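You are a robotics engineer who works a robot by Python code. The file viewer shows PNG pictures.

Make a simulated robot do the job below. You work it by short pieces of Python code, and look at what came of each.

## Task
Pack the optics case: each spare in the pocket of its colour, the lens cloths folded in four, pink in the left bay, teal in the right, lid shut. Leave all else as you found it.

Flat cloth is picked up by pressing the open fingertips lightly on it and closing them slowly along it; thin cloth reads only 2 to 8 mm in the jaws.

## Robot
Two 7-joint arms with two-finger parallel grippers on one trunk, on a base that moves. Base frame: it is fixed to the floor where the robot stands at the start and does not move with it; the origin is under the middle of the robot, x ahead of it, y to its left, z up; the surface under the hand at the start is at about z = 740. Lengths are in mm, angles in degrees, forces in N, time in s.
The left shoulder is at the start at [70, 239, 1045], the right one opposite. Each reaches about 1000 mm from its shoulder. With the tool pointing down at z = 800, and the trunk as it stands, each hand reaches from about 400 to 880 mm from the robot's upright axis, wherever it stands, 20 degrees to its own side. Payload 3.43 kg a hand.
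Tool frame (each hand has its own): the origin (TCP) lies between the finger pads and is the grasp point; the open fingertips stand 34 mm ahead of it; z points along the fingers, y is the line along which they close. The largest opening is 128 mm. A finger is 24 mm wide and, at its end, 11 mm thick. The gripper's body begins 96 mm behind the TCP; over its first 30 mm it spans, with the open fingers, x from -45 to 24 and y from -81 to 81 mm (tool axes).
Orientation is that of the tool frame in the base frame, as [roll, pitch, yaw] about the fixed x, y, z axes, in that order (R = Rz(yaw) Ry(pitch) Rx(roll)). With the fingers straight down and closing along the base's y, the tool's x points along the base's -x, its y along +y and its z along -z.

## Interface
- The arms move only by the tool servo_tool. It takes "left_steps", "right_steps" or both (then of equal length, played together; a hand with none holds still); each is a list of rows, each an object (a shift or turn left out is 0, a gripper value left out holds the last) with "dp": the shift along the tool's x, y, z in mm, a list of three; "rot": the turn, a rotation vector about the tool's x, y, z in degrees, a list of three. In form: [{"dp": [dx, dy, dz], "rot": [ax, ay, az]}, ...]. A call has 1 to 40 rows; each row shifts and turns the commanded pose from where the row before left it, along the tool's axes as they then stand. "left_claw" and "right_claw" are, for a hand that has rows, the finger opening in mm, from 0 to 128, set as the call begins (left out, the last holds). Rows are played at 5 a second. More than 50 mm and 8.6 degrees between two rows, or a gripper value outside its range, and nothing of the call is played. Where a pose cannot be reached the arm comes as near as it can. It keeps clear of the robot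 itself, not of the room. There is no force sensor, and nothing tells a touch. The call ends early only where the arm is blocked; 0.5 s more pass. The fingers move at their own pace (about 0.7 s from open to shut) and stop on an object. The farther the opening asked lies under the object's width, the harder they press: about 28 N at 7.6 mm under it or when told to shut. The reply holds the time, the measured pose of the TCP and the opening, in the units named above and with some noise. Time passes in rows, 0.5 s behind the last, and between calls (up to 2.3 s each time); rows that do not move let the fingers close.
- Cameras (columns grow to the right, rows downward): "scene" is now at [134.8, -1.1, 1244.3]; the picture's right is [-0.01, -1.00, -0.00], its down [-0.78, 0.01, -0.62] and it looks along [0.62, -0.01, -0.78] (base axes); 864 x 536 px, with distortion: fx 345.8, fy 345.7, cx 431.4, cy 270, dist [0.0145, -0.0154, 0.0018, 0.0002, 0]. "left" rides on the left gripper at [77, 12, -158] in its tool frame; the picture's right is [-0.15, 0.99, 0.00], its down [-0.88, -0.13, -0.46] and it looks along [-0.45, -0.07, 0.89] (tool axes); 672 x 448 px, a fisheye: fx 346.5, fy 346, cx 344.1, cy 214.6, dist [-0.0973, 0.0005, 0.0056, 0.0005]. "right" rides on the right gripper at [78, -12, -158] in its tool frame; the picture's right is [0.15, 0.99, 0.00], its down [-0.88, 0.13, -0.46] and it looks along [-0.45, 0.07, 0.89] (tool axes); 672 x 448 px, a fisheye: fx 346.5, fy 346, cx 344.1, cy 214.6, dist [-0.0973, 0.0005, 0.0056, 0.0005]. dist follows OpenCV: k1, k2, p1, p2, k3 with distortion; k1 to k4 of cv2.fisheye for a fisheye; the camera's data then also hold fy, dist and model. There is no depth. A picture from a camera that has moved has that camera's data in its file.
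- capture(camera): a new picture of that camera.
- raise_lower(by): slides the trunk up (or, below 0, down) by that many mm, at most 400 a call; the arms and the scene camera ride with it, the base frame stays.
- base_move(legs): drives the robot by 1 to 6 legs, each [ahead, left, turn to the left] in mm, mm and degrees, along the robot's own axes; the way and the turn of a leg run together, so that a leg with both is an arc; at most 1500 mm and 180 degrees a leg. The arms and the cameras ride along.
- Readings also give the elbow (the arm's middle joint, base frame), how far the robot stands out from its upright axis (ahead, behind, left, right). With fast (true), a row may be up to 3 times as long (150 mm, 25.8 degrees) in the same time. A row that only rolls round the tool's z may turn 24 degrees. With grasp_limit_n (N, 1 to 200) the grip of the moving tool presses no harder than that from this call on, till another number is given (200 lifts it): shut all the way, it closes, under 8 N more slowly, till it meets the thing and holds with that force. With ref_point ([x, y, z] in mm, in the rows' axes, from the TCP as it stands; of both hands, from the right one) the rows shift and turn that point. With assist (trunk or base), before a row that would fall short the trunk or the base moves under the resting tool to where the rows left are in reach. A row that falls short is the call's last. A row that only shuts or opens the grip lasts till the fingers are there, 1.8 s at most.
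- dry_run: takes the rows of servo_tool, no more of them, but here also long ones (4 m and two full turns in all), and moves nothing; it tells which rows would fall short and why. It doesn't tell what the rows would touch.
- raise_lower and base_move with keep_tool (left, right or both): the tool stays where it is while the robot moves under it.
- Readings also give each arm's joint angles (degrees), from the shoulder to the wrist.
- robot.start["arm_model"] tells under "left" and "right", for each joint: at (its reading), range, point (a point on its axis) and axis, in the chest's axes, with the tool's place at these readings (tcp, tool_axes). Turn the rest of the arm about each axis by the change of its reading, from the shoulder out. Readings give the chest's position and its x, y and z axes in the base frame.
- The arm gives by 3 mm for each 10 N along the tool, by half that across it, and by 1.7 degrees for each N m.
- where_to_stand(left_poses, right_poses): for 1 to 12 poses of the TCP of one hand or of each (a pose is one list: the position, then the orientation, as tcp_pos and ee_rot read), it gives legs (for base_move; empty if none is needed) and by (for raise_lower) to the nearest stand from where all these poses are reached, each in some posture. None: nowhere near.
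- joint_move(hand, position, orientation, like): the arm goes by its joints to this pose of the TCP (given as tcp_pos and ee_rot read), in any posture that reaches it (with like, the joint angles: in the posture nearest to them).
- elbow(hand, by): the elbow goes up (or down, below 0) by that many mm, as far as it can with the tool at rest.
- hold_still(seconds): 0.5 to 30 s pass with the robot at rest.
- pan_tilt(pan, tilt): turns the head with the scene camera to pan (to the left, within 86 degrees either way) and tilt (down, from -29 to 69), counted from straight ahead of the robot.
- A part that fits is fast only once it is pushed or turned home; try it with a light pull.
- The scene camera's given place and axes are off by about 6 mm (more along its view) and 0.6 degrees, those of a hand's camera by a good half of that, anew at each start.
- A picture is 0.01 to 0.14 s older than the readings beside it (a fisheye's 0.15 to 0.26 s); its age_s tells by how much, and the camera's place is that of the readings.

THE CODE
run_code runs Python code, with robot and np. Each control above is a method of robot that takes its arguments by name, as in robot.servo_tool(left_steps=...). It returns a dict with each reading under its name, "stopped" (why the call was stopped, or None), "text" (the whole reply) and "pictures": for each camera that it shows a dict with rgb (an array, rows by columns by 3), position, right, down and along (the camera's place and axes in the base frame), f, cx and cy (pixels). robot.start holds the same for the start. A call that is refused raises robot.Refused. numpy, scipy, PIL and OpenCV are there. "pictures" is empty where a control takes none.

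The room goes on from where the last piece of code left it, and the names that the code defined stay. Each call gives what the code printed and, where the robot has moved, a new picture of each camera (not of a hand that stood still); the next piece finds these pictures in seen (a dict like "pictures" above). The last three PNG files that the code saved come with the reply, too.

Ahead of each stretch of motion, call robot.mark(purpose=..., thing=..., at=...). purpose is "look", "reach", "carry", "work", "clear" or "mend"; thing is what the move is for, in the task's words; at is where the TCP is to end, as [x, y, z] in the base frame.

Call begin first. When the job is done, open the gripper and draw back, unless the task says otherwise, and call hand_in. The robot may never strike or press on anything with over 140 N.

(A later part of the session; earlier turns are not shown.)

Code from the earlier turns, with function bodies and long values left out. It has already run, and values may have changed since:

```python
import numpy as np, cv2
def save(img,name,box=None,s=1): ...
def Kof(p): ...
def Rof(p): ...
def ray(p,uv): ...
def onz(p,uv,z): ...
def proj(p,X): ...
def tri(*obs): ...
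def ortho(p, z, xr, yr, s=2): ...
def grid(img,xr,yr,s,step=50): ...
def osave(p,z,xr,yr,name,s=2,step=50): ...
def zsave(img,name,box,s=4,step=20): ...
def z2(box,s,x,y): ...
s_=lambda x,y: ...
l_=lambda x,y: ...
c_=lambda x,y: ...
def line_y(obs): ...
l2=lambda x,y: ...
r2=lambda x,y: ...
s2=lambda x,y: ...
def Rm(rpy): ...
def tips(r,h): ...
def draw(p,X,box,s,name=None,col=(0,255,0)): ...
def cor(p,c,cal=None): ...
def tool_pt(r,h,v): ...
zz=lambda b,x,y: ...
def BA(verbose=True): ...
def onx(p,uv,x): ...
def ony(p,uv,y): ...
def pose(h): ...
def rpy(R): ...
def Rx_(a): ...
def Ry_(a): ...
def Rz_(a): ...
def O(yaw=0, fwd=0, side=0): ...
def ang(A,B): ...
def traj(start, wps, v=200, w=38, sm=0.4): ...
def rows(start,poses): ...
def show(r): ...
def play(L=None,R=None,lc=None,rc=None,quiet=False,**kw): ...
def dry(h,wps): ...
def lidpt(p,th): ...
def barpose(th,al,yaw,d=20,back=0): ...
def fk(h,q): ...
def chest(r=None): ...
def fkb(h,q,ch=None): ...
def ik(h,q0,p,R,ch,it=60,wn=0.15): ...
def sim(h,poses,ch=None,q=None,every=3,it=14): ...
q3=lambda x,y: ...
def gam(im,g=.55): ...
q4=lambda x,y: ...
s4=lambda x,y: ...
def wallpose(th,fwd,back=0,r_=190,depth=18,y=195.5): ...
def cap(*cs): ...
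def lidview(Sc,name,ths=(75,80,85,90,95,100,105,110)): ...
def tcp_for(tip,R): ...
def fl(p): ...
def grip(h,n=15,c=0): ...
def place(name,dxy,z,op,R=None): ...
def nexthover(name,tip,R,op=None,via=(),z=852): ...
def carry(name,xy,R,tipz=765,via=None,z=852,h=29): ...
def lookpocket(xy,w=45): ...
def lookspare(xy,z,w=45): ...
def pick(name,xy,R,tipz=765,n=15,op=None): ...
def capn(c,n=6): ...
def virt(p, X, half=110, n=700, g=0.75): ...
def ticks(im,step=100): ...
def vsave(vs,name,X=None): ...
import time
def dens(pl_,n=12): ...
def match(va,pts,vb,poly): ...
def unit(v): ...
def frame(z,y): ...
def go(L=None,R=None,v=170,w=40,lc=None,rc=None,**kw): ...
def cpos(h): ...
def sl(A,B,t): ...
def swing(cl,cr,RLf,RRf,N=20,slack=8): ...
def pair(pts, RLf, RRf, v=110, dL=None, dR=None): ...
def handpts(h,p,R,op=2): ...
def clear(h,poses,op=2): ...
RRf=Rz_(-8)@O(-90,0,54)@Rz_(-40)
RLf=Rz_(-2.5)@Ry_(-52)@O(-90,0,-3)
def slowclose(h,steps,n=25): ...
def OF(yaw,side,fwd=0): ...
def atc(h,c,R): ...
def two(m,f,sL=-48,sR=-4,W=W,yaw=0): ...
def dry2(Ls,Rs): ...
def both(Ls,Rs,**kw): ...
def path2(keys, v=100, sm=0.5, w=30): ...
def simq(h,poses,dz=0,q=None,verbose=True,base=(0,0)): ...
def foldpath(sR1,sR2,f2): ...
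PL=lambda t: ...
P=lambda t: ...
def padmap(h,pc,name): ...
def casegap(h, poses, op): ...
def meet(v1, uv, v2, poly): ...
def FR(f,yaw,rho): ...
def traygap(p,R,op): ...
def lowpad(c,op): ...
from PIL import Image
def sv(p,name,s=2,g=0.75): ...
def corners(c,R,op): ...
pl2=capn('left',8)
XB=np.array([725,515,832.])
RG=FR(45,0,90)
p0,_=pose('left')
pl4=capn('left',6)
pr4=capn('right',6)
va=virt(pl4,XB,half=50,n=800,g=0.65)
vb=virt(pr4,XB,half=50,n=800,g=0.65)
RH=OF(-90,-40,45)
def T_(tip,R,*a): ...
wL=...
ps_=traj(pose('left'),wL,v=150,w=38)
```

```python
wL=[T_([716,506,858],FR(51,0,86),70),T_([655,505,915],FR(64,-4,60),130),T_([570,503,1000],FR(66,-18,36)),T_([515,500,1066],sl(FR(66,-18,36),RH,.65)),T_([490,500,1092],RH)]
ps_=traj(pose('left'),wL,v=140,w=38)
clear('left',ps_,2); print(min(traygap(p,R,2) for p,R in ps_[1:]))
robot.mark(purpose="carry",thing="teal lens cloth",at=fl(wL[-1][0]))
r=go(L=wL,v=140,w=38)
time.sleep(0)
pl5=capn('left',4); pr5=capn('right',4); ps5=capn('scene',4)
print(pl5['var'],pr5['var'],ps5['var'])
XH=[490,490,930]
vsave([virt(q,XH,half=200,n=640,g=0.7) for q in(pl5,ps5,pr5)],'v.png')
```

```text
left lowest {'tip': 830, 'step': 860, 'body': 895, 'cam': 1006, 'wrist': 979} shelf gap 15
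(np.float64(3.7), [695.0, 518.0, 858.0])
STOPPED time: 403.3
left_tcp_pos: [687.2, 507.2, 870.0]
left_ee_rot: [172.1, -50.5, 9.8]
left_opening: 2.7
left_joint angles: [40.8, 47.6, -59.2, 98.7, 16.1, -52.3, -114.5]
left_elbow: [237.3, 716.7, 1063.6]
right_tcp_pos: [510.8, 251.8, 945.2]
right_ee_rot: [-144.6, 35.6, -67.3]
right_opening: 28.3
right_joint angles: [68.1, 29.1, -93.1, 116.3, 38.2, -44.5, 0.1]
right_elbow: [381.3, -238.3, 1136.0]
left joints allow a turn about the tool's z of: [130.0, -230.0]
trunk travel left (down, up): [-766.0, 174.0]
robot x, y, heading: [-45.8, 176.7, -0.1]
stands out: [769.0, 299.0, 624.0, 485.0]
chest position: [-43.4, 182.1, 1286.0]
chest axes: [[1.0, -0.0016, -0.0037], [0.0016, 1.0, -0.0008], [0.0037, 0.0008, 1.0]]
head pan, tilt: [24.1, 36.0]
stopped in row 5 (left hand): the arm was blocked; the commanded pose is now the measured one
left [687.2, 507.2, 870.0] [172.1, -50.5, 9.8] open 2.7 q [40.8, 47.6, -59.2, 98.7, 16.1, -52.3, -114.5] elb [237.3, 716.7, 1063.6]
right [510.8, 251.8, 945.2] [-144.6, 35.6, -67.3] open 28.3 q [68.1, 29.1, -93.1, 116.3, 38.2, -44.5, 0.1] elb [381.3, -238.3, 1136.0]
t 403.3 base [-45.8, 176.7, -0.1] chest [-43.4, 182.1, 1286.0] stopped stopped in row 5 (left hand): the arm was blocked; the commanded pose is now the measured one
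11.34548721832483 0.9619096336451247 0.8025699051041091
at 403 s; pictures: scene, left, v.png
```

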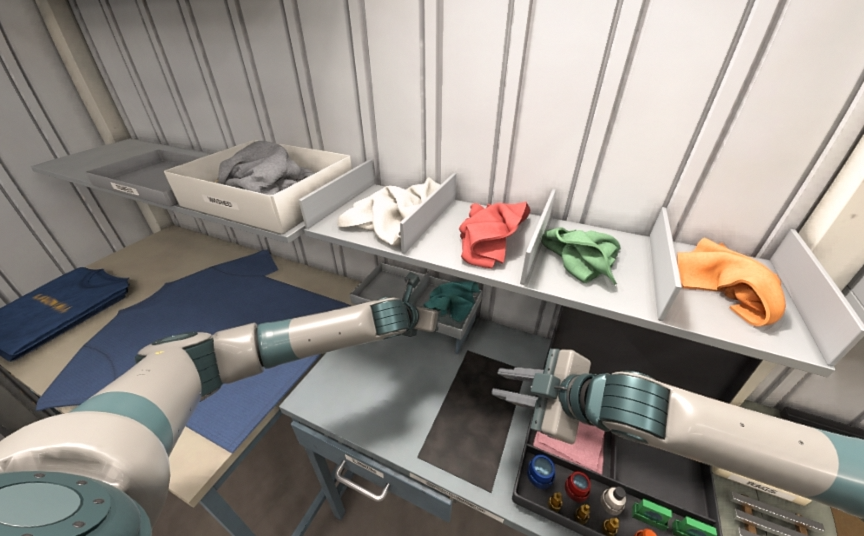

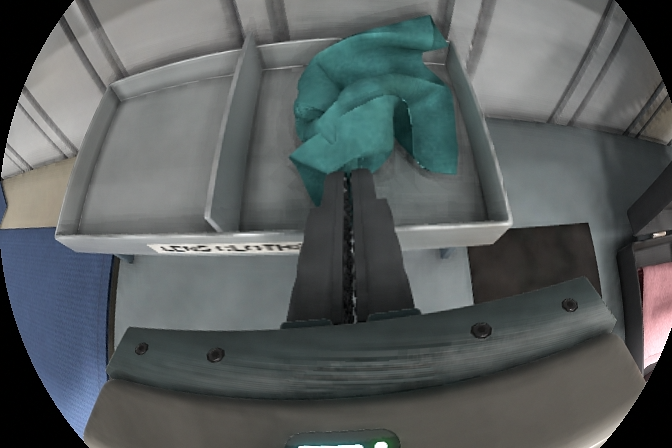

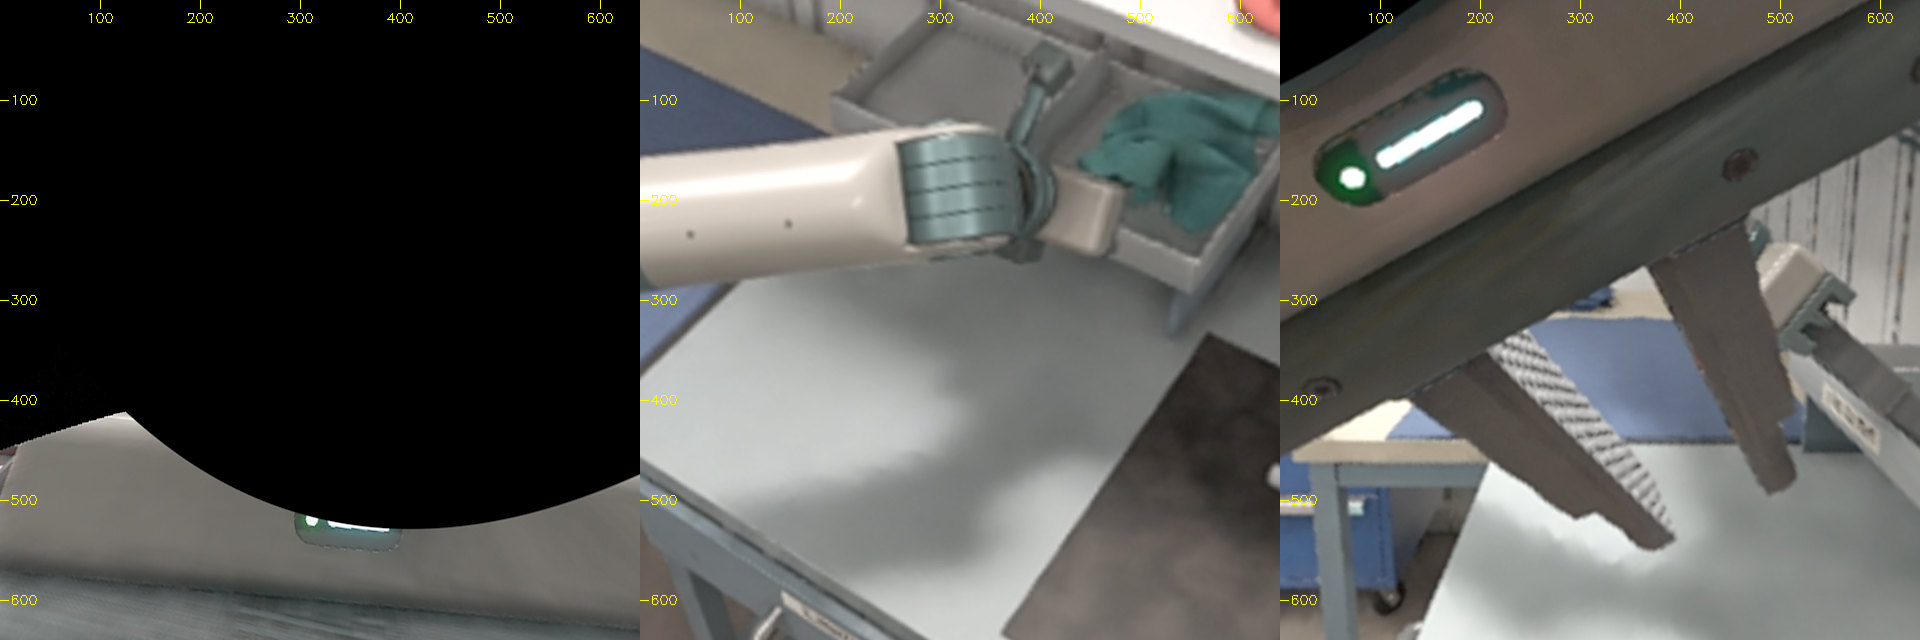

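```python
print(pose('left'))
wL=[T_([714,507,872],FR(52,0,76),60),T_([692,506,903],FR(58,-3,55),100),T_([648,505,940],FR(63,-8,42),130),T_([570,503,1005],FR(65,-18,30)),T_([515,500,1066],sl(FR(65,-18,30),RH,.65)),T_([490,500,1092],RH)]
ps_=traj(pose('left'),wL,v=140,w=38)
clear('left',ps_,2); print([traygap(p,R,2)[0] for p,R in ps_[:9]])
for p,R in ps_[:14]: 
    hp=handpts('left',p,R,2); print((p+R[:,2]*34).round(), {k:int(np.min(np.maximum(581-v[:,0],1104-v[:,2]))) for k,v in hp.items() if k in('cam','wrist','body')})
pl5=capn('left',4)
o2=ortho(pl5,853,(660,880),(390,770),2.4); o1=ortho(pl2,853,(660,880),(390,770),2.4)
Image.fromarray(np.hstack([grid(gam(o,.65),(660,880),(390,770),2.4,step=50) for o in(o1,o2)])).save('o.png')
```

```text
(array([687.2, 507.2, 870. ]), array([[ 0.6,  0.1,  0.8],
       [ 0.1, -1. , -0. ],
       [ 0.8,  0.1, -0.6]]))
left lowest {'tip': 841, 'step': 867, 'body': 894, 'cam': 1009, 'wrist': 973} shelf gap 3
[np.float64(-5.3), np.float64(3.1), np.float64(12.1), np.float64(18.8), np.float64(27.5), np.float64(54.0), np.float64(167.5), np.float64(184.2), np.float64(201.5)]
[714. 507. 852.] {'body': 110, 'cam': 31, 'wrist': 49}
[714. 507. 861.] {'body': 99, 'cam': 22, 'wrist': 44}
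[712. 507. 872.] {'body': 85, 'cam': 11, 'wrist': 49}
[706. 506. 884.] {'body': 72, 'cam': 3, 'wrist': 60}
[697. 506. 895.] {'body': 60, 'cam': 11, 'wrist': 60}
[685. 506. 909.] {'body': 48, 'cam': 16, 'wrist': 78}
[667. 505. 924.] {'body': 46, 'cam': 18, 'wrist': 100}
[646. 505. 941.] {'body': 44, 'cam': 42, 'wrist': 123}
[626. 504. 959.] {'body': 43, 'cam': 62, 'wrist': 144}
[604. 504. 976.] {'body': 64, 'cam': 81, 'wrist': 164}
[584. 503. 994.] {'body': 84, 'cam': 99, 'wrist': 182}
[ 567.  503. 1009.] {'body': 96, 'cam': 109, 'wrist': 194}
[ 554.  502. 1022.] {'body': 99, 'cam': 110, 'wrist': 197}
[ 543.  502. 1034.] {'body': 100, 'cam': 110, 'wrist': 197}
at 403 s; pictures: o.png
```

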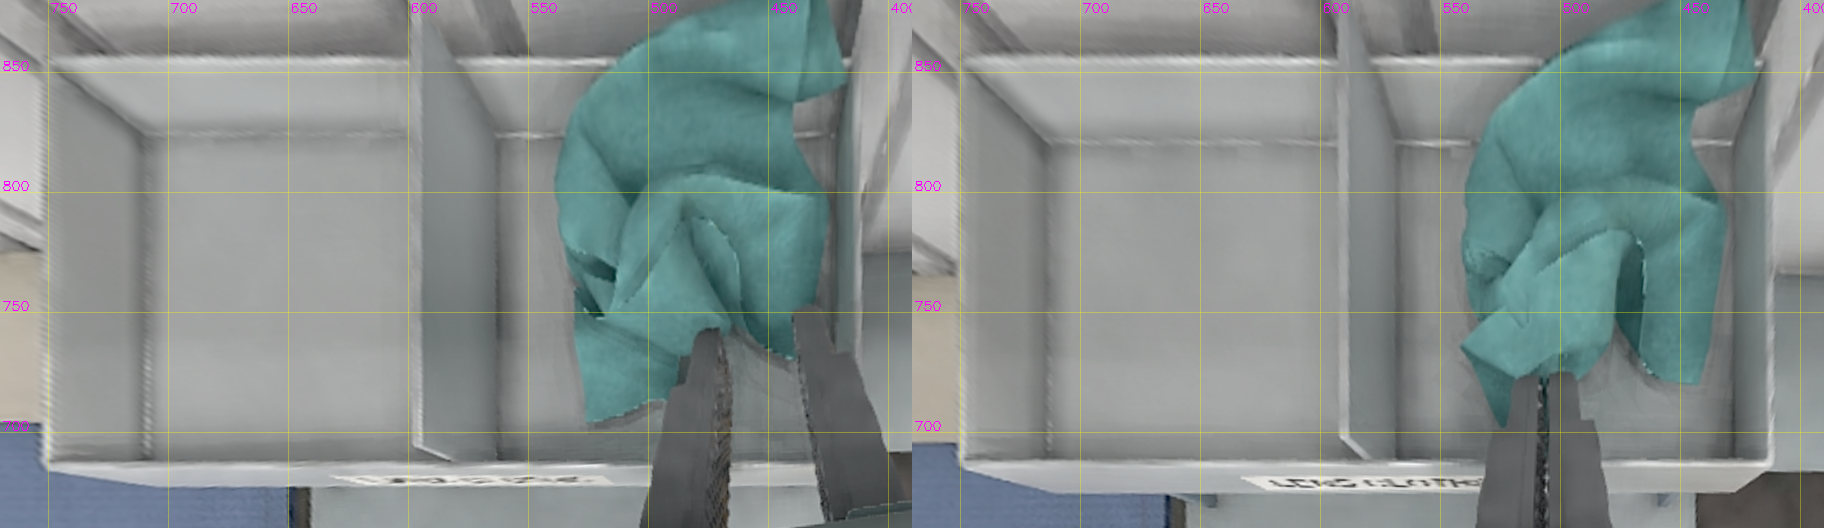

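```python
wL=[T_([715,507,868],FR(52,0,68),50),T_([702,506,887],FR(56,-3,48),80),T_([665,505,916],FR(62,-8,36),120),T_([570,503,1003],FR(65,-18,26)),T_([515,500,1066],sl(FR(65,-18,26),RH,.65)),T_([490,500,1092],RH)]
ps_=traj(pose('left'),wL,v=140,w=38)
clear('left',ps_,2); print([float(traygap(p,R,2)[0]) for p,R in ps_[:9]])
robot.mark(purpose="carry",thing="teal lens cloth",at=fl(wL[-1][0]))
r=go(L=wL,v=140,w=38)
```

```text
left lowest {'tip': 840, 'step': 866, 'body': 893, 'cam': 1008, 'wrist': 972} shelf gap 10
[-6.1, -0.1, 7.8, 11.2, 14.9, 25.2, 68.4, 167.7, 186.3]
left [472.7, 521.3, 1109.0] [127.5, 27.2, 59.3] open 2.4 q [20.4, 90.1, -28.4, 127.0, 107.5, -28.8, -83.9] elb [55.0, 851.0, 1279.7]
right [510.4, 252.5, 944.9] [-144.6, 35.6, -67.3] open 28.3 q [68.1, 29.1, -93.2, 116.1, 38.3, -44.4, 0.0] elb [381.3, -238.3, 1136.0]
t 408.3 base [-45.5, 176.7, -0.1] chest [-44.1, 183.0, 1285.6] stopped None
at 408 s; pictures: scene, left
```

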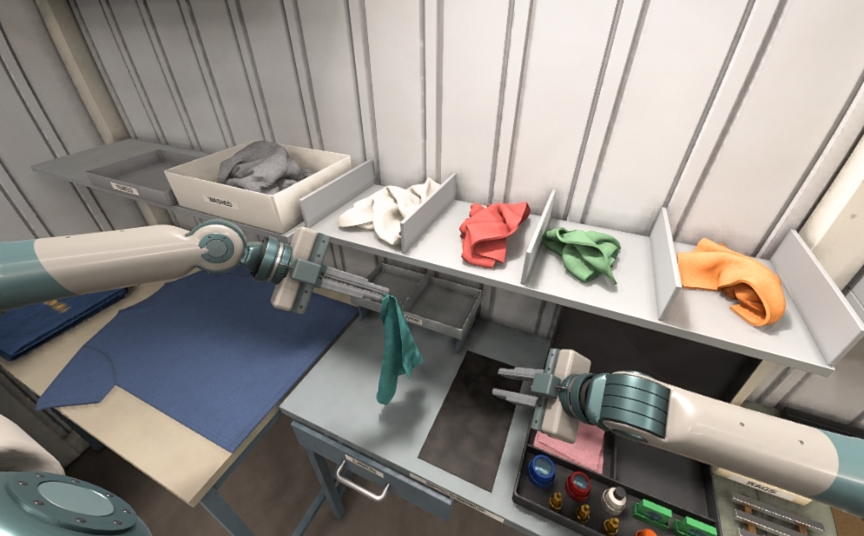

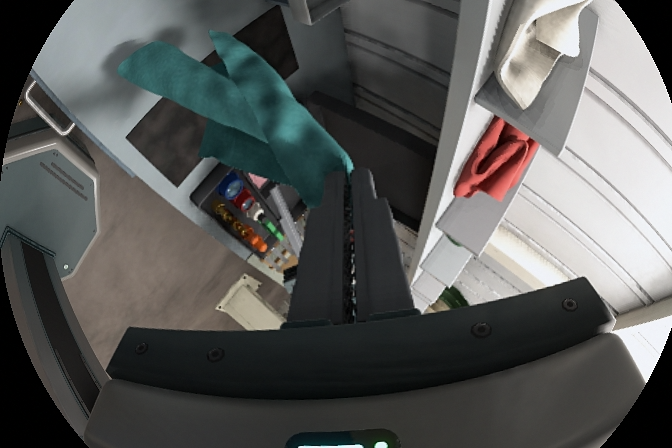

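```python
pl5=capn('left',6); pr5=capn('right',6); ps5=capn('scene',8)
print(pl5['var'],pr5['var'],ps5['var'])
XH=[490,490,930]
VH=[virt(q,XH,half=190,n=660,g=0.7) for q in(pl5,ps5,pr5)]
vsave(VH,'v.png')
sv(pr5,'r.png')
print([q['position'] for q in VH])
```

```text
13.907896426799887 7.510256120677438 0.8779489416344205
[array([ 434. ,  675.3, 1163.9]), array([  92.8,  229.3, 1503.9]), array([ 490.6,   88.1, 1012. ])]
at 412 s; pictures: v.png, r.png
```

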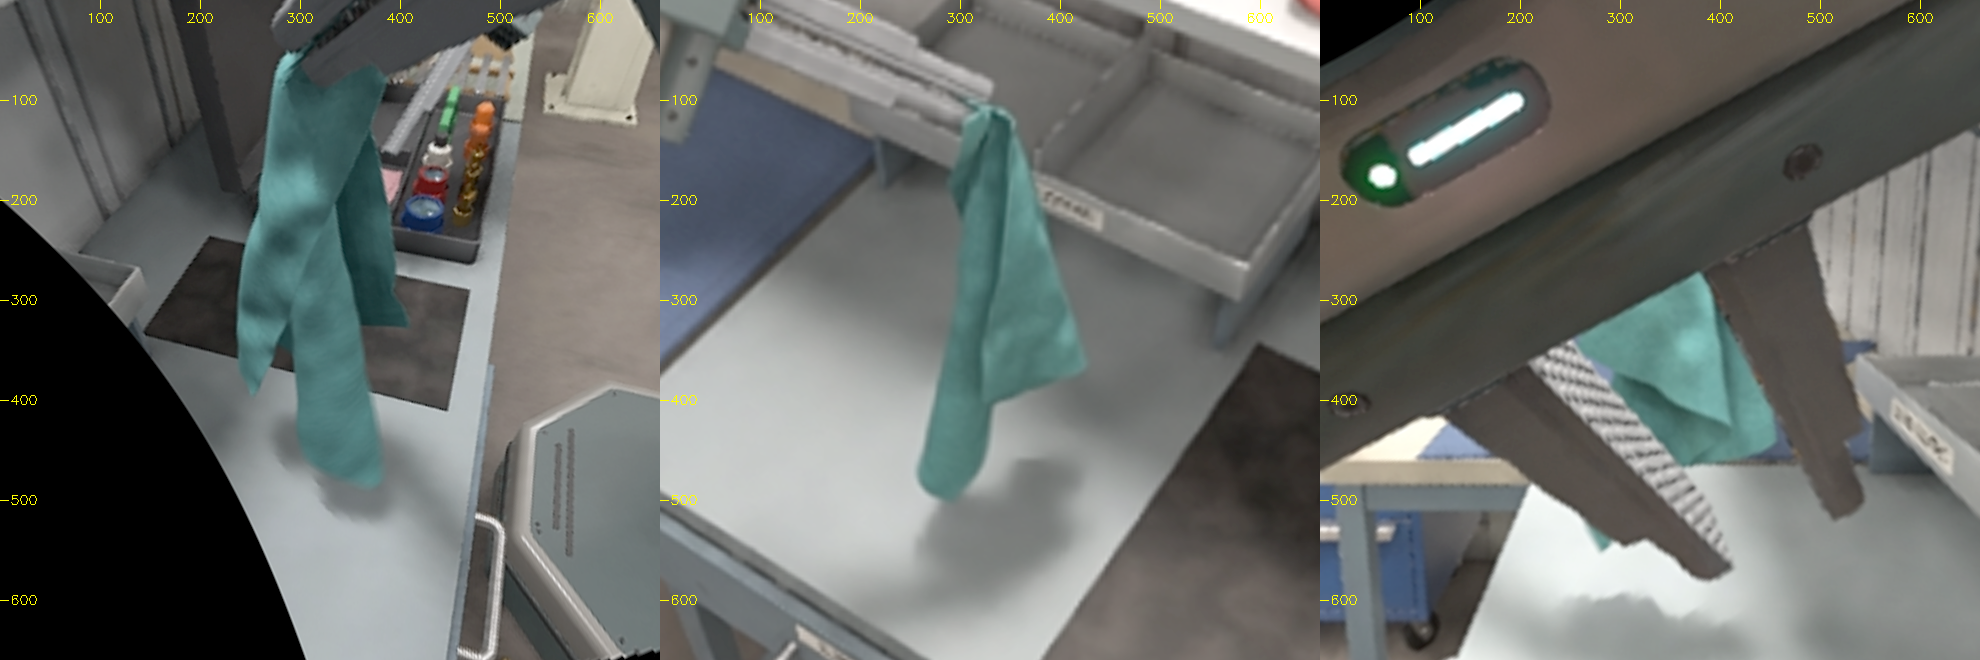

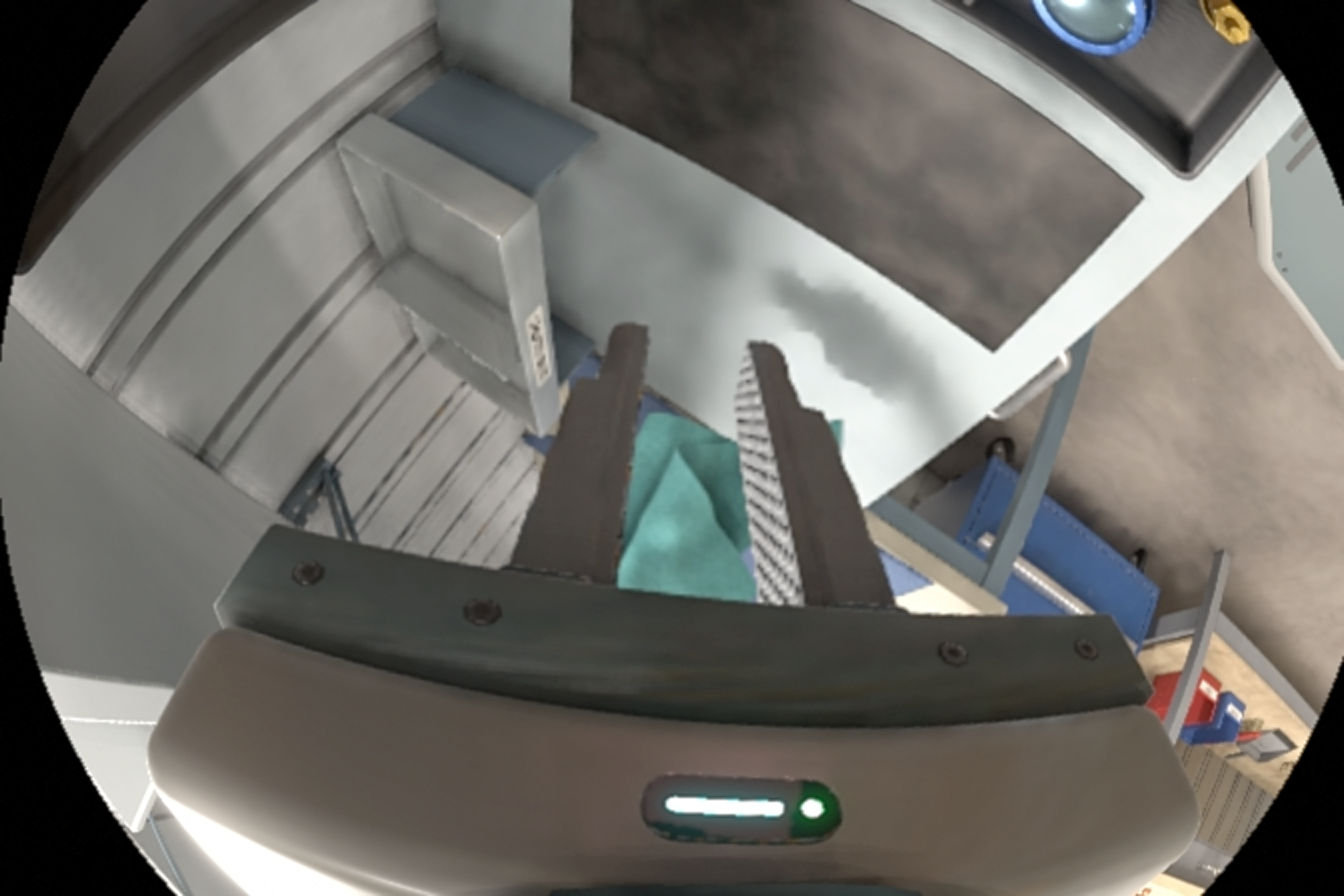

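```python
pl5=capn('left',8); pr5=capn('right',8); ps5=capn('scene',10)
print(pl5['var'],pr5['var'],ps5['var'])
XH=[490,490,940]
VH=[virt(q,XH,half=160,n=960,g=0.7) for q in(pl5,ps5,pr5)]
vsave(VH[:2],'v.png')
vsave([VH[2]],'v2.png')
```

```text
2.7221779336734695 4.410149606717687 0.8038856642712364
at 413 s; pictures: v.png, v2.png
```

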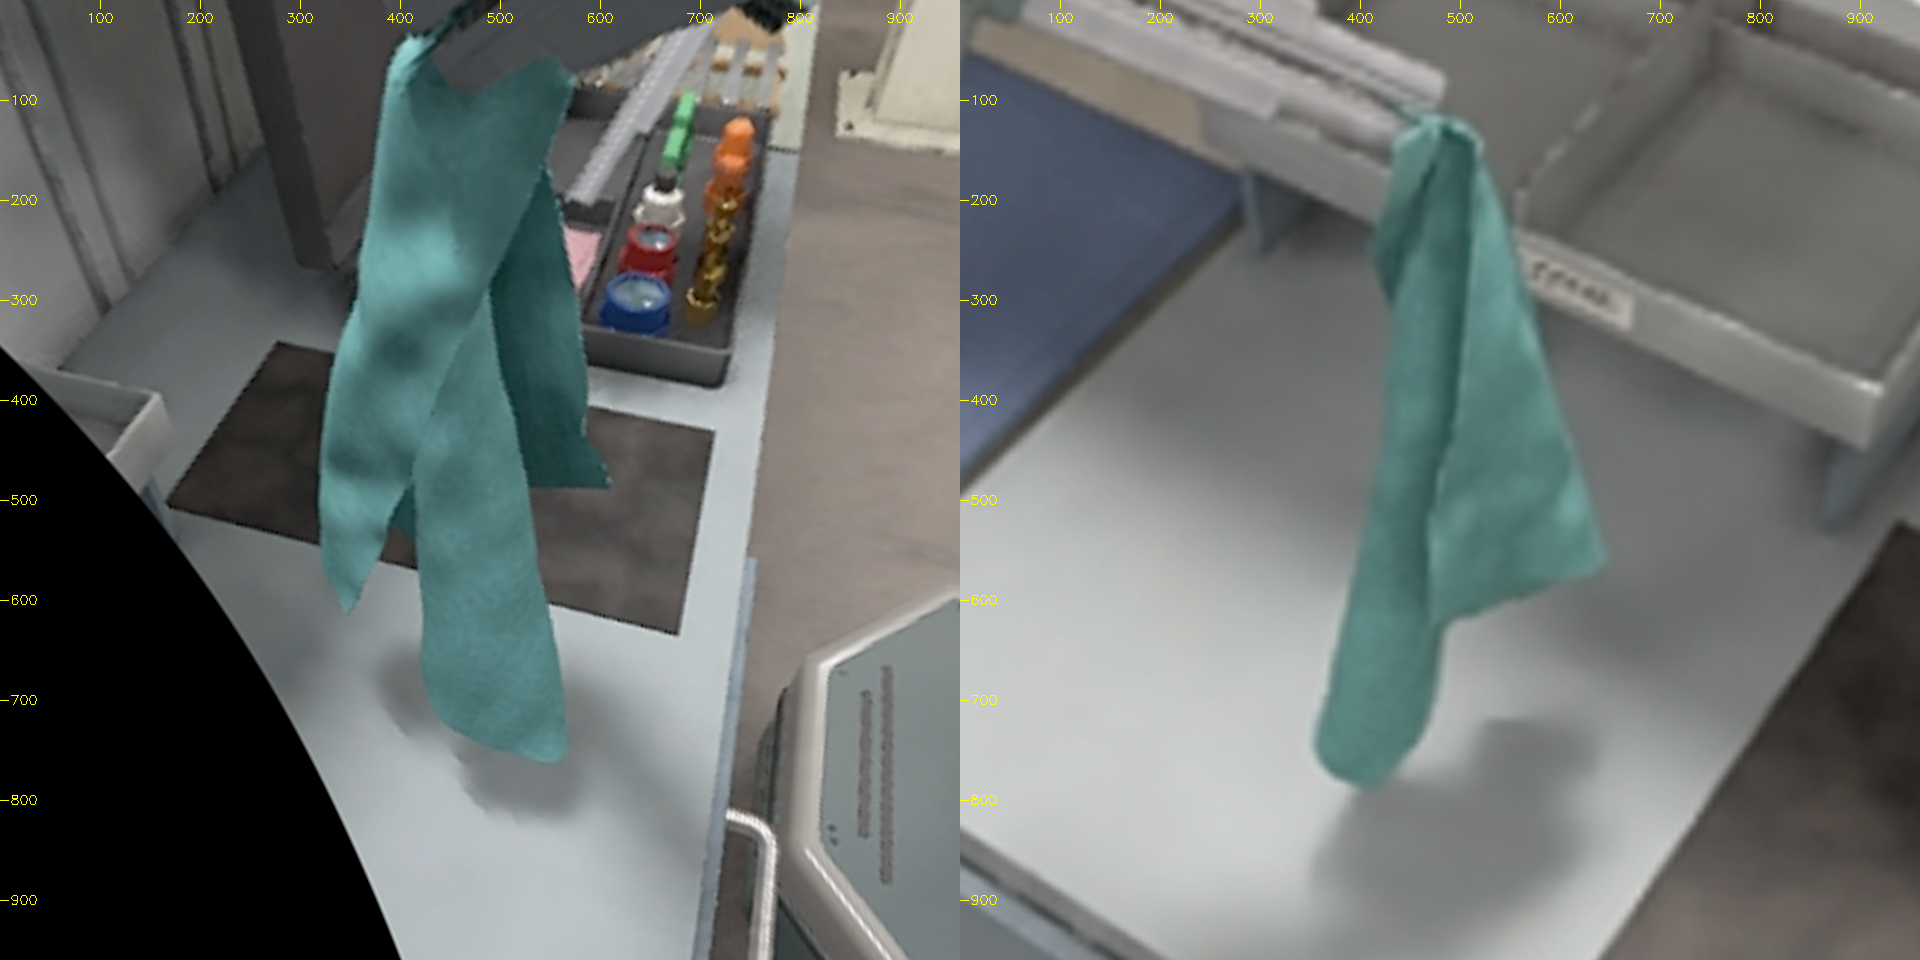

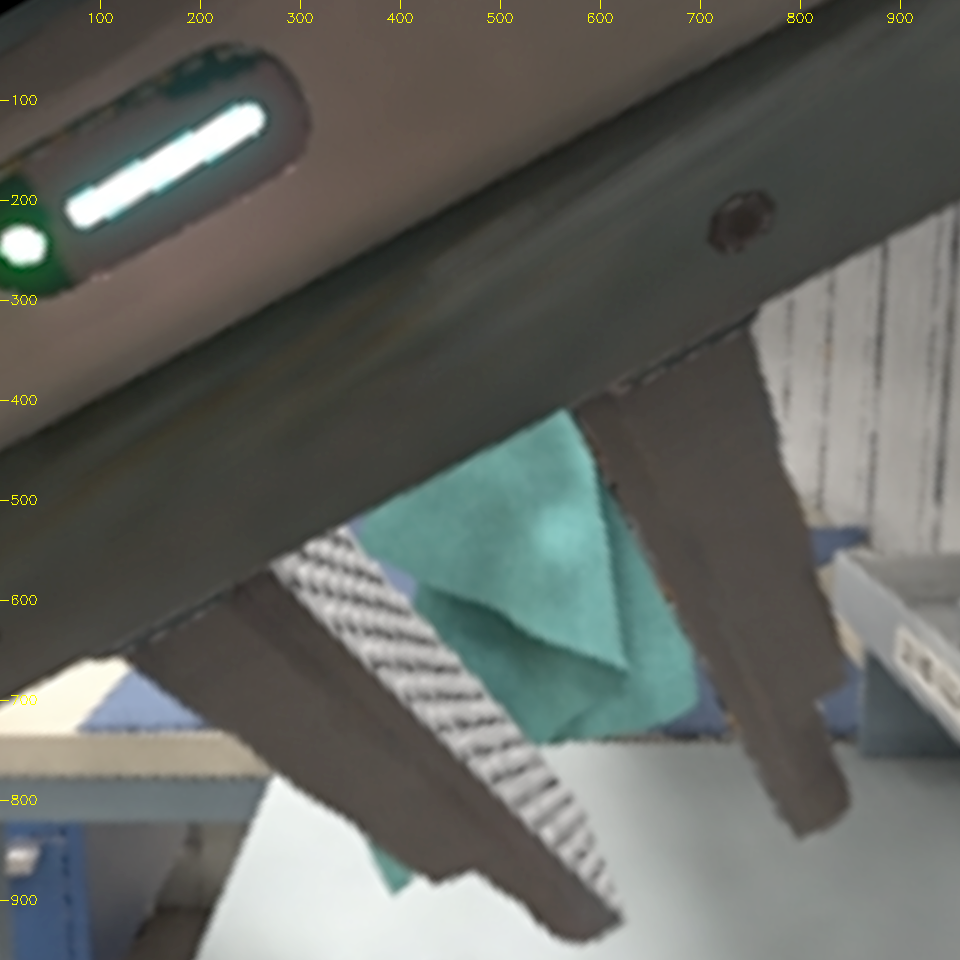

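```python
vl,vs_,vr=VH
print('C scene/right',tri((vs_,(645,560)),(vr,(628,672))))
print('dark l/s',tri((vl,(612,487)),(vs_,(470,620))),tri((vl,(612,487)),(vr,(360,525))),tri((vl,(612,487)),(vs_,(645,560))))
print('A',tri((vl,(347,612)),(vr,(695,705))), meet(vl,(347,612),vr,[(695,705),(640,730),(540,740)]))
print('bottom',tri((vl,(560,760)),(vr,(395,890))),tri((vl,(560,760)),(vs_,(410,790))))
Cc,_=tri((vs_,(645,560)),(vr,(628,672)))
print(proj(vl,Cc))
for uv in [(620,620),(610,520),(590,450),(570,410)]: print('edge1',meet(vr,uv,vs_,[(645,560),(600,420),(560,270),(520,140)]))
for uv in [(580,655),(520,625),(460,595),(420,570),(365,528)]: print('edge2',meet(vr,uv,vs_,[(645,565),(560,600),(480,625),(470,600),(472,500),(500,350),(512,180)]))
p,R=pose('left');print(p+34*R[:,2])
```

```text
C scene/right (array([532.9, 446.7, 886.1]), [3.2, 3.2])
dark l/s (array([448.5, 467.1, 925.1]), [0.4, 0.4]) (array([449.8, 470.8, 928.8]), [1.9, 1.9]) (array([472.3, 441.4, 921.5]), [28.9, 28.9])
A (array([555.1, 500. , 853.7]), [11.4, 11.4]) (array([545. , 499.6, 848.1]), np.float64(0.4))
bottom (array([453. , 507.8, 782.3]), [5.5, 5.5]) (array([452.4, 503.2, 780.7]), [5.8, 5.8])
[411.9 466.9]
edge1 (array([533.7, 456.1, 901.8]), np.float64(1.3))
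edge1 (array([530.7, 463.1, 932.1]), np.float64(1.0))
edge1 (array([524.2, 464.7, 954. ]), np.float64(1.0))
edge1 (array([517.7, 462.4, 966.8]), np.float64(0.3))
edge2 (array([526.5, 517.4, 870.2]), np.float64(0.5))
edge2 (array([502.2, 445.8, 903.3]), np.float64(0.5))
edge2 (array([483.2, 489.4, 900.6]), np.float64(0.2))
edge2 (array([471.7, 451.9, 918.9]), np.float64(0.7))
edge2 (array([454.9, 453.7, 931.6]), np.float64(0.5))
[ 491.1  499.4 1090.6]
at 413 s; pictures: none, as the robot has not moved
```

```python
Cc=np.array([449,468,926.5])
for f,yw in [(62,5),(62,15),(62,25),(72,15),(50,15)]:
    Rr=FR(f,yw,-90); tip=Cc+18*Rr[:,2]-6*Rr[:,0]
    w_=[T_(tip-55*Rr[:,2],Rr),T_(tip,Rr)]
    print(f,yw,robot.dry_run(right_steps=rows(pose('right'),traj(pose('right'),w_,v=150)))['text'][:200])
    _=simq('right',w_)
print([ (j['range']) for j in robot.start['arm_model']['right']['joints']] if 'joints' in robot.start['arm_model']['right'] else robot.start['arm_model']['right'])
for uv in [(585,435),(583,380),(572,300),(560,220)]: print(meet(vl,uv,vs_,[(470,620),(468,570),(475,490),(497,400),(508,280),(512,170)]))
for uv in [(590,487),(560,487),(530,487)]: print(meet(vl,uv,vs_,[(475,625),(560,598),(645,565)]))
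```

```text
62 5 right hand would fall short: row 13 (row 13: the arm would meet the robot's body; short by 7.0 mm and 3.0 degrees; the last pose is in reach with the trunk moved by -50.0 mm; with assist the robot loo
r [389. 463. 965.] q [ 14. -23. -74.  96. -50. -93.  55.] err 16 1 elb [125. 139. 918.] wr [ 185.  438. 1064.]
r [438. 467. 939.] q [ 20. -23. -72.  89. -44. -90.  60.] err 0 0 elb [165. 139. 932.] wr [ 230.  449. 1050.]
62 15 every row is in reach
r [391. 453. 965.] q [ 16. -19. -73. 104. -42. -89.  48.] err 0 0 elb [137. 110. 908.] wr [ 190.  398. 1076.]
r [438. 465. 939.] q [ 22. -18. -72.  96. -37. -84.  54.] err 0 0 elb [177. 105. 920.] wr [ 237.  411. 1050.]
62 25 every row is in reach
r [395. 443. 965.] q [ 21. -12. -74. 110. -30. -86.  46.] err 0 0 elb [176.  65. 904.] wr [ 206.  355. 1076.]
r [439. 463. 939.] q [ 25. -13. -73. 101. -27. -80.  50.] err 0 0 elb [205.  67. 918.] wr [ 250.  375. 1050.]
72 15 every row is in reach
r [386. 451. 954.] q [ 10. -16. -75. 101. -54. -77.  53.] err 0 0 elb [104.  90. 891.] wr [ 169.  393. 1027.]
r [436. 465. 937.] q [ 18. -16. -74.  94. -49. -75.  59.] err 0 0 elb [154.  91. 906.] wr [ 219.  406. 1010.]
50 15 every row is in reach
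r [400. 455. 977.] q [  30.  -20.  -75.  103.  -20. -105.   55.] err 0 0 elb [226. 119. 952.] wr [ 226.  408. 1128.]
r [441. 466. 941.] q [ 32. -19. -73.  95. -18. -96.  57.] err 0 0 elb [238. 111. 956.] wr [ 266.  419. 1093.]
{'at': [102.31, 42.48, -69.58, 103.36, -73.29, 115.19, -113.73], 'range': [[-66.0, 170.0], [-23.0, 147.0], [-147.0, 147.0], [2.0, 144.0], [-164.0, 164.0], [-115.0, 115.0], [-172.0, 172.0]], 'point': [[65.6, -163.1, 0.7], [65.6, -239.3, 0.7], [158.1, -326.1, 21.3], [391.6, -506.0, 85.0], [457.5, -433.0, 139.8], [540.1, -243.3, 237.7], [540.5, -243.4, 182.7]], 'axis': [[0.0, -1.0, 0.0002], [0.2173, -0.0002, -0.9761], [0.7199, -0.6753, 0.1604], [-0.4336, -0.2572, 0.8636], [0.3609, 0.8286, 0.428], [-0.9155, 0.4023, -0.007], [0.0075, -0.0004, -1.0]], 'slides': [False, False, False, False, False, False, False], 'tcp': [541.8, -243.4, 1.7], 'tool_axes': [[-1.0, -0.0002, -0.0075], [-0.0002, 1.0, -0.0004], [0.0075, -0.0004, -1.0]]}
(array([459.3, 473.1, 954.1]), np.float64(0.6))
(array([462.1, 473. , 977.5]), np.float64(0.5))
(array([ 468.2,  471. , 1005.1]), np.float64(0.6))
(array([ 473.4,  471.2, 1030.5]), np.float64(0.6))
(array([456.2, 464. , 918.6]), np.float64(1.0))
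(array([467.5, 461.6, 912.1]), np.float64(0.6))
(array([479.3, 459.2, 905.4]), np.float64(0.8))
at 413 s; pictures: scene
```

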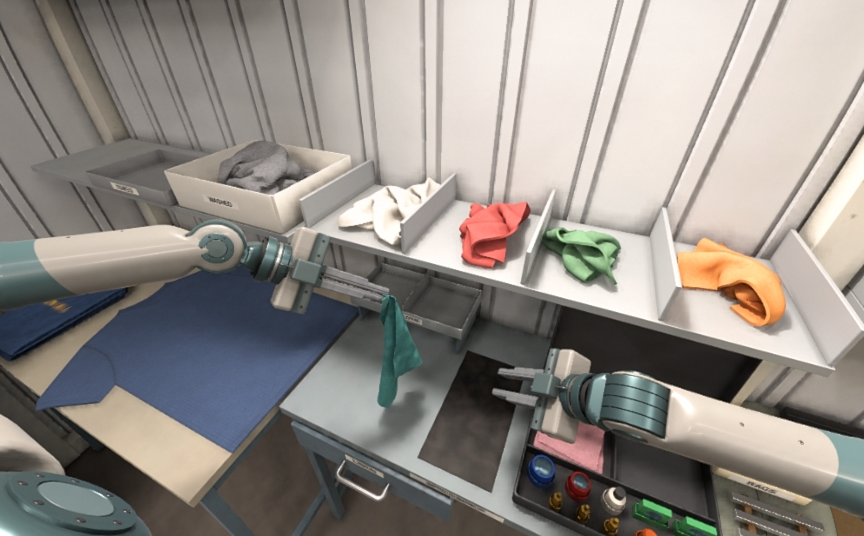

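```python
Rr=FR(62,16,-90); tipR=Cc+18*Rr[:,2]-6*Rr[:,0]-4*Rr[:,1]
pre=tipR-48*Rr[:,2]
p,R=pose('right')
wR=[T_([440,390,940],sl(R,Rr,.7)),T_(pre,Rr)]
robot.mark(purpose="reach",thing="teal lens cloth",at=fl(tcp_for(tipR,Rr)))
r=go(R=wR,v=150,w=35,rc=30)
for _ in range(2): pl6=capn('left',6); pr6=capn('right',6); ps6=capn('scene',6)
print(pl6['var'],pr6['var'],ps6['var'])
V6=[virt(q,Cc,half=70,n=660,g=0.7) for q in(pl6,ps6,pr6)]
vsave(V6,'v.png',[Cc,tipR])
```

```text
left [473.5, 521.1, 1110.0] [127.5, 27.1, 59.3] open 2.4 q [20.5, 89.6, -28.3, 127.2, 106.4, -29.1, -82.9] elb [58.3, 848.4, 1281.5]
right [397.9, 449.1, 963.6] [-179.7, 62.1, -163.5] open 30.1 q [40.4, -14.3, -90.8, 104.9, -20.9, -103.2, 72.6] elb [285.9, 79.7, 976.7]
t 417.5 base [-45.5, 176.7, -0.1] chest [-43.8, 183.9, 1286.1] stopped None
6.079728245464852 2.4385230654761907 0.8034300430716786
at 418 s; pictures: scene, right, v.png
```

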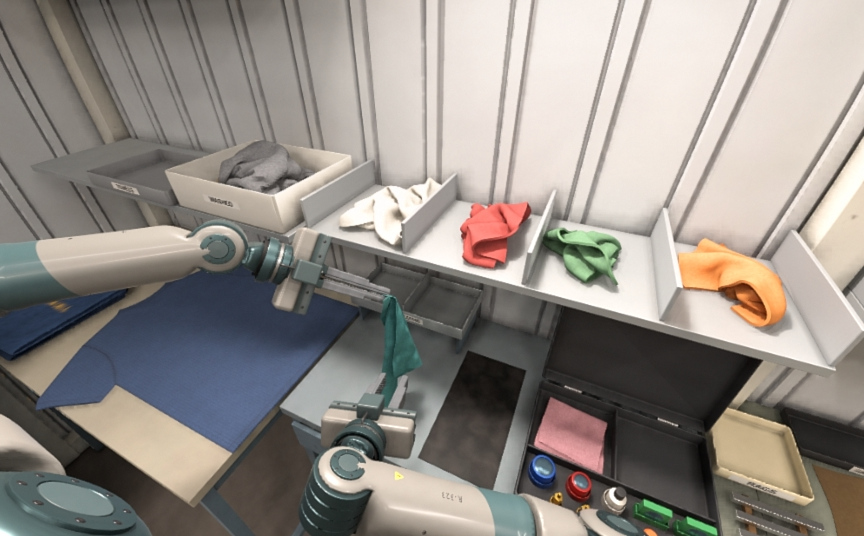

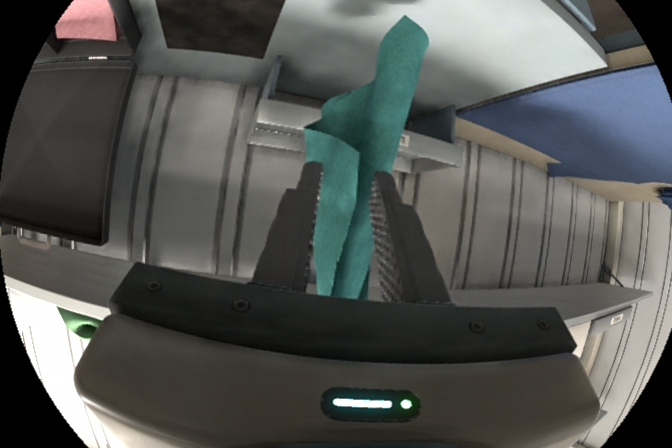

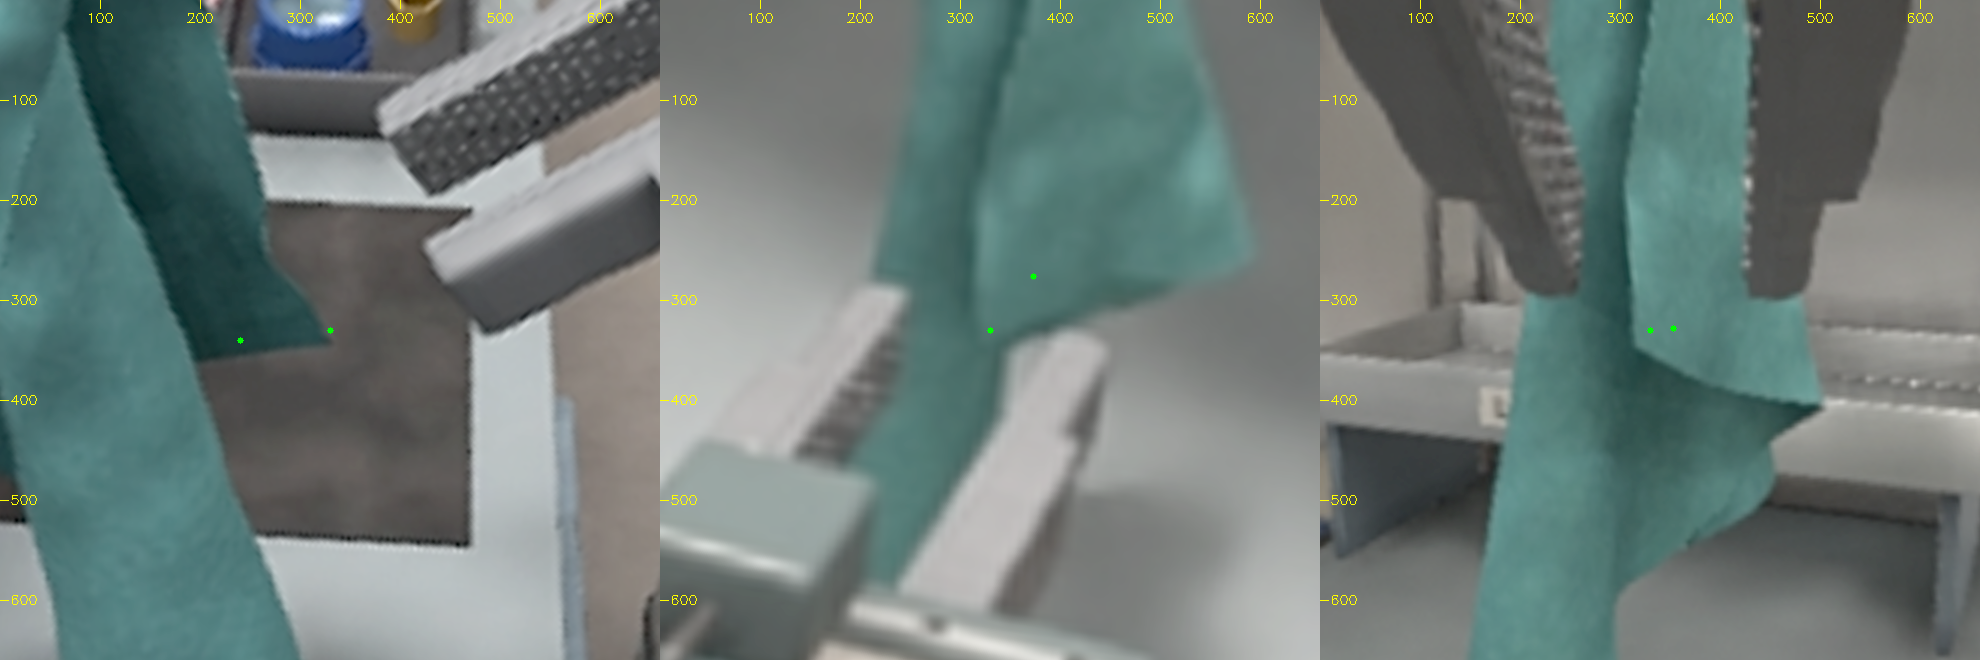

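```python
a,b,c=V6
C2,e=tri((a,(331,345)),(c,(315,345))); print(C2,e, tri((a,(331,345)),(b,(322,348)),(c,(315,345))))
h1=[meet(a,uv,c,[(315,345),(312,280),(305,190),(315,110),(332,0)]) for uv in[(300,300),(268,255),(262,190)]]
h2=[meet(a,uv,c,[(315,345),(370,378),(430,395),(500,405)]) for uv in[(290,350),(245,355),(200,360)]]
print(h1,h2)
tipR=C2+19*Rr[:,2]-6*Rr[:,0]-4*Rr[:,1]
print(tipR); print(((np.array([C2]+[x[0] for x in h1+h2])-tipR)@Rr).round(1))
print('column',meet(a,(190,350),c,[(230,200),(205,300),(185,400),(165,550)]),meet(a,(190,350),c,[(300,200),(295,400),(295,600)]))
```

```text
[448.4 470.6 923.6] [0.7, 0.7] (array([447.6, 469.6, 922.8]), [1.2, 1.5, 1.4])
[(array([454.6, 474.9, 943.2]), np.float64(0.5)), (array([460.3, 477.5, 958.5]), np.float64(1.1)), (array([461.1, 475.7, 973.9]), np.float64(1.4))] [(array([457.9, 465.6, 916.4]), np.float64(0.0)), (array([468.2, 463.8, 911.8]), np.float64(0.4)), (array([478.6, 462.8, 908.2]), np.float64(0.8))]
[468.3 472.2 920. ]
[[  6.    4.  -19. ]
 [-14.7   6.4 -21.9]
 [-31.1   7.4 -23.6]
 [-44.8   5.4 -30.6]
 [  8.7  -3.4  -8.8]
 [  8.4  -8.    1.7]
 [  7.  -11.8  12. ]]
column (array([473.1, 498.6, 954.2]), np.float64(18.0)) (array([475.7, 486.2, 939.4]), np.float64(1.7))
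at 418 s; pictures: none, as the robot has not moved
```

```python
tipR=C2+17*Rr[:,2]-7*Rr[:,0]-5*Rr[:,1]
r=go(R=[T_(tipR,Rr)],v=70)
pl6=capn('left',4); pr6=capn('right',4); ps6=capn('scene',4)
V6=[virt(q,Cc,half=70,n=660,g=0.7) for q in(pl6,ps6,pr6)]
vsave(V6,'v.png',[C2,tipR])
```

```text
left [473.4, 521.1, 1110.0] [127.5, 27.1, 59.3] open 2.4 q [20.5, 89.7, -28.3, 127.2, 106.4, -29.1, -82.9] elb [56.9, 848.8, 1275.8]
right [438.7, 461.7, 937.8] [179.7, 61.9, -164.3] open 30.1 q [41.1, -13.9, -89.2, 97.2, -19.4, -95.4, 74.7] elb [289.8, 73.7, 977.8]
t 419.3 base [-45.5, 176.7, -0.1] chest [-43.8, 183.9, 1286.3] stopped None
at 419 s; pictures: scene, right, v.png
```

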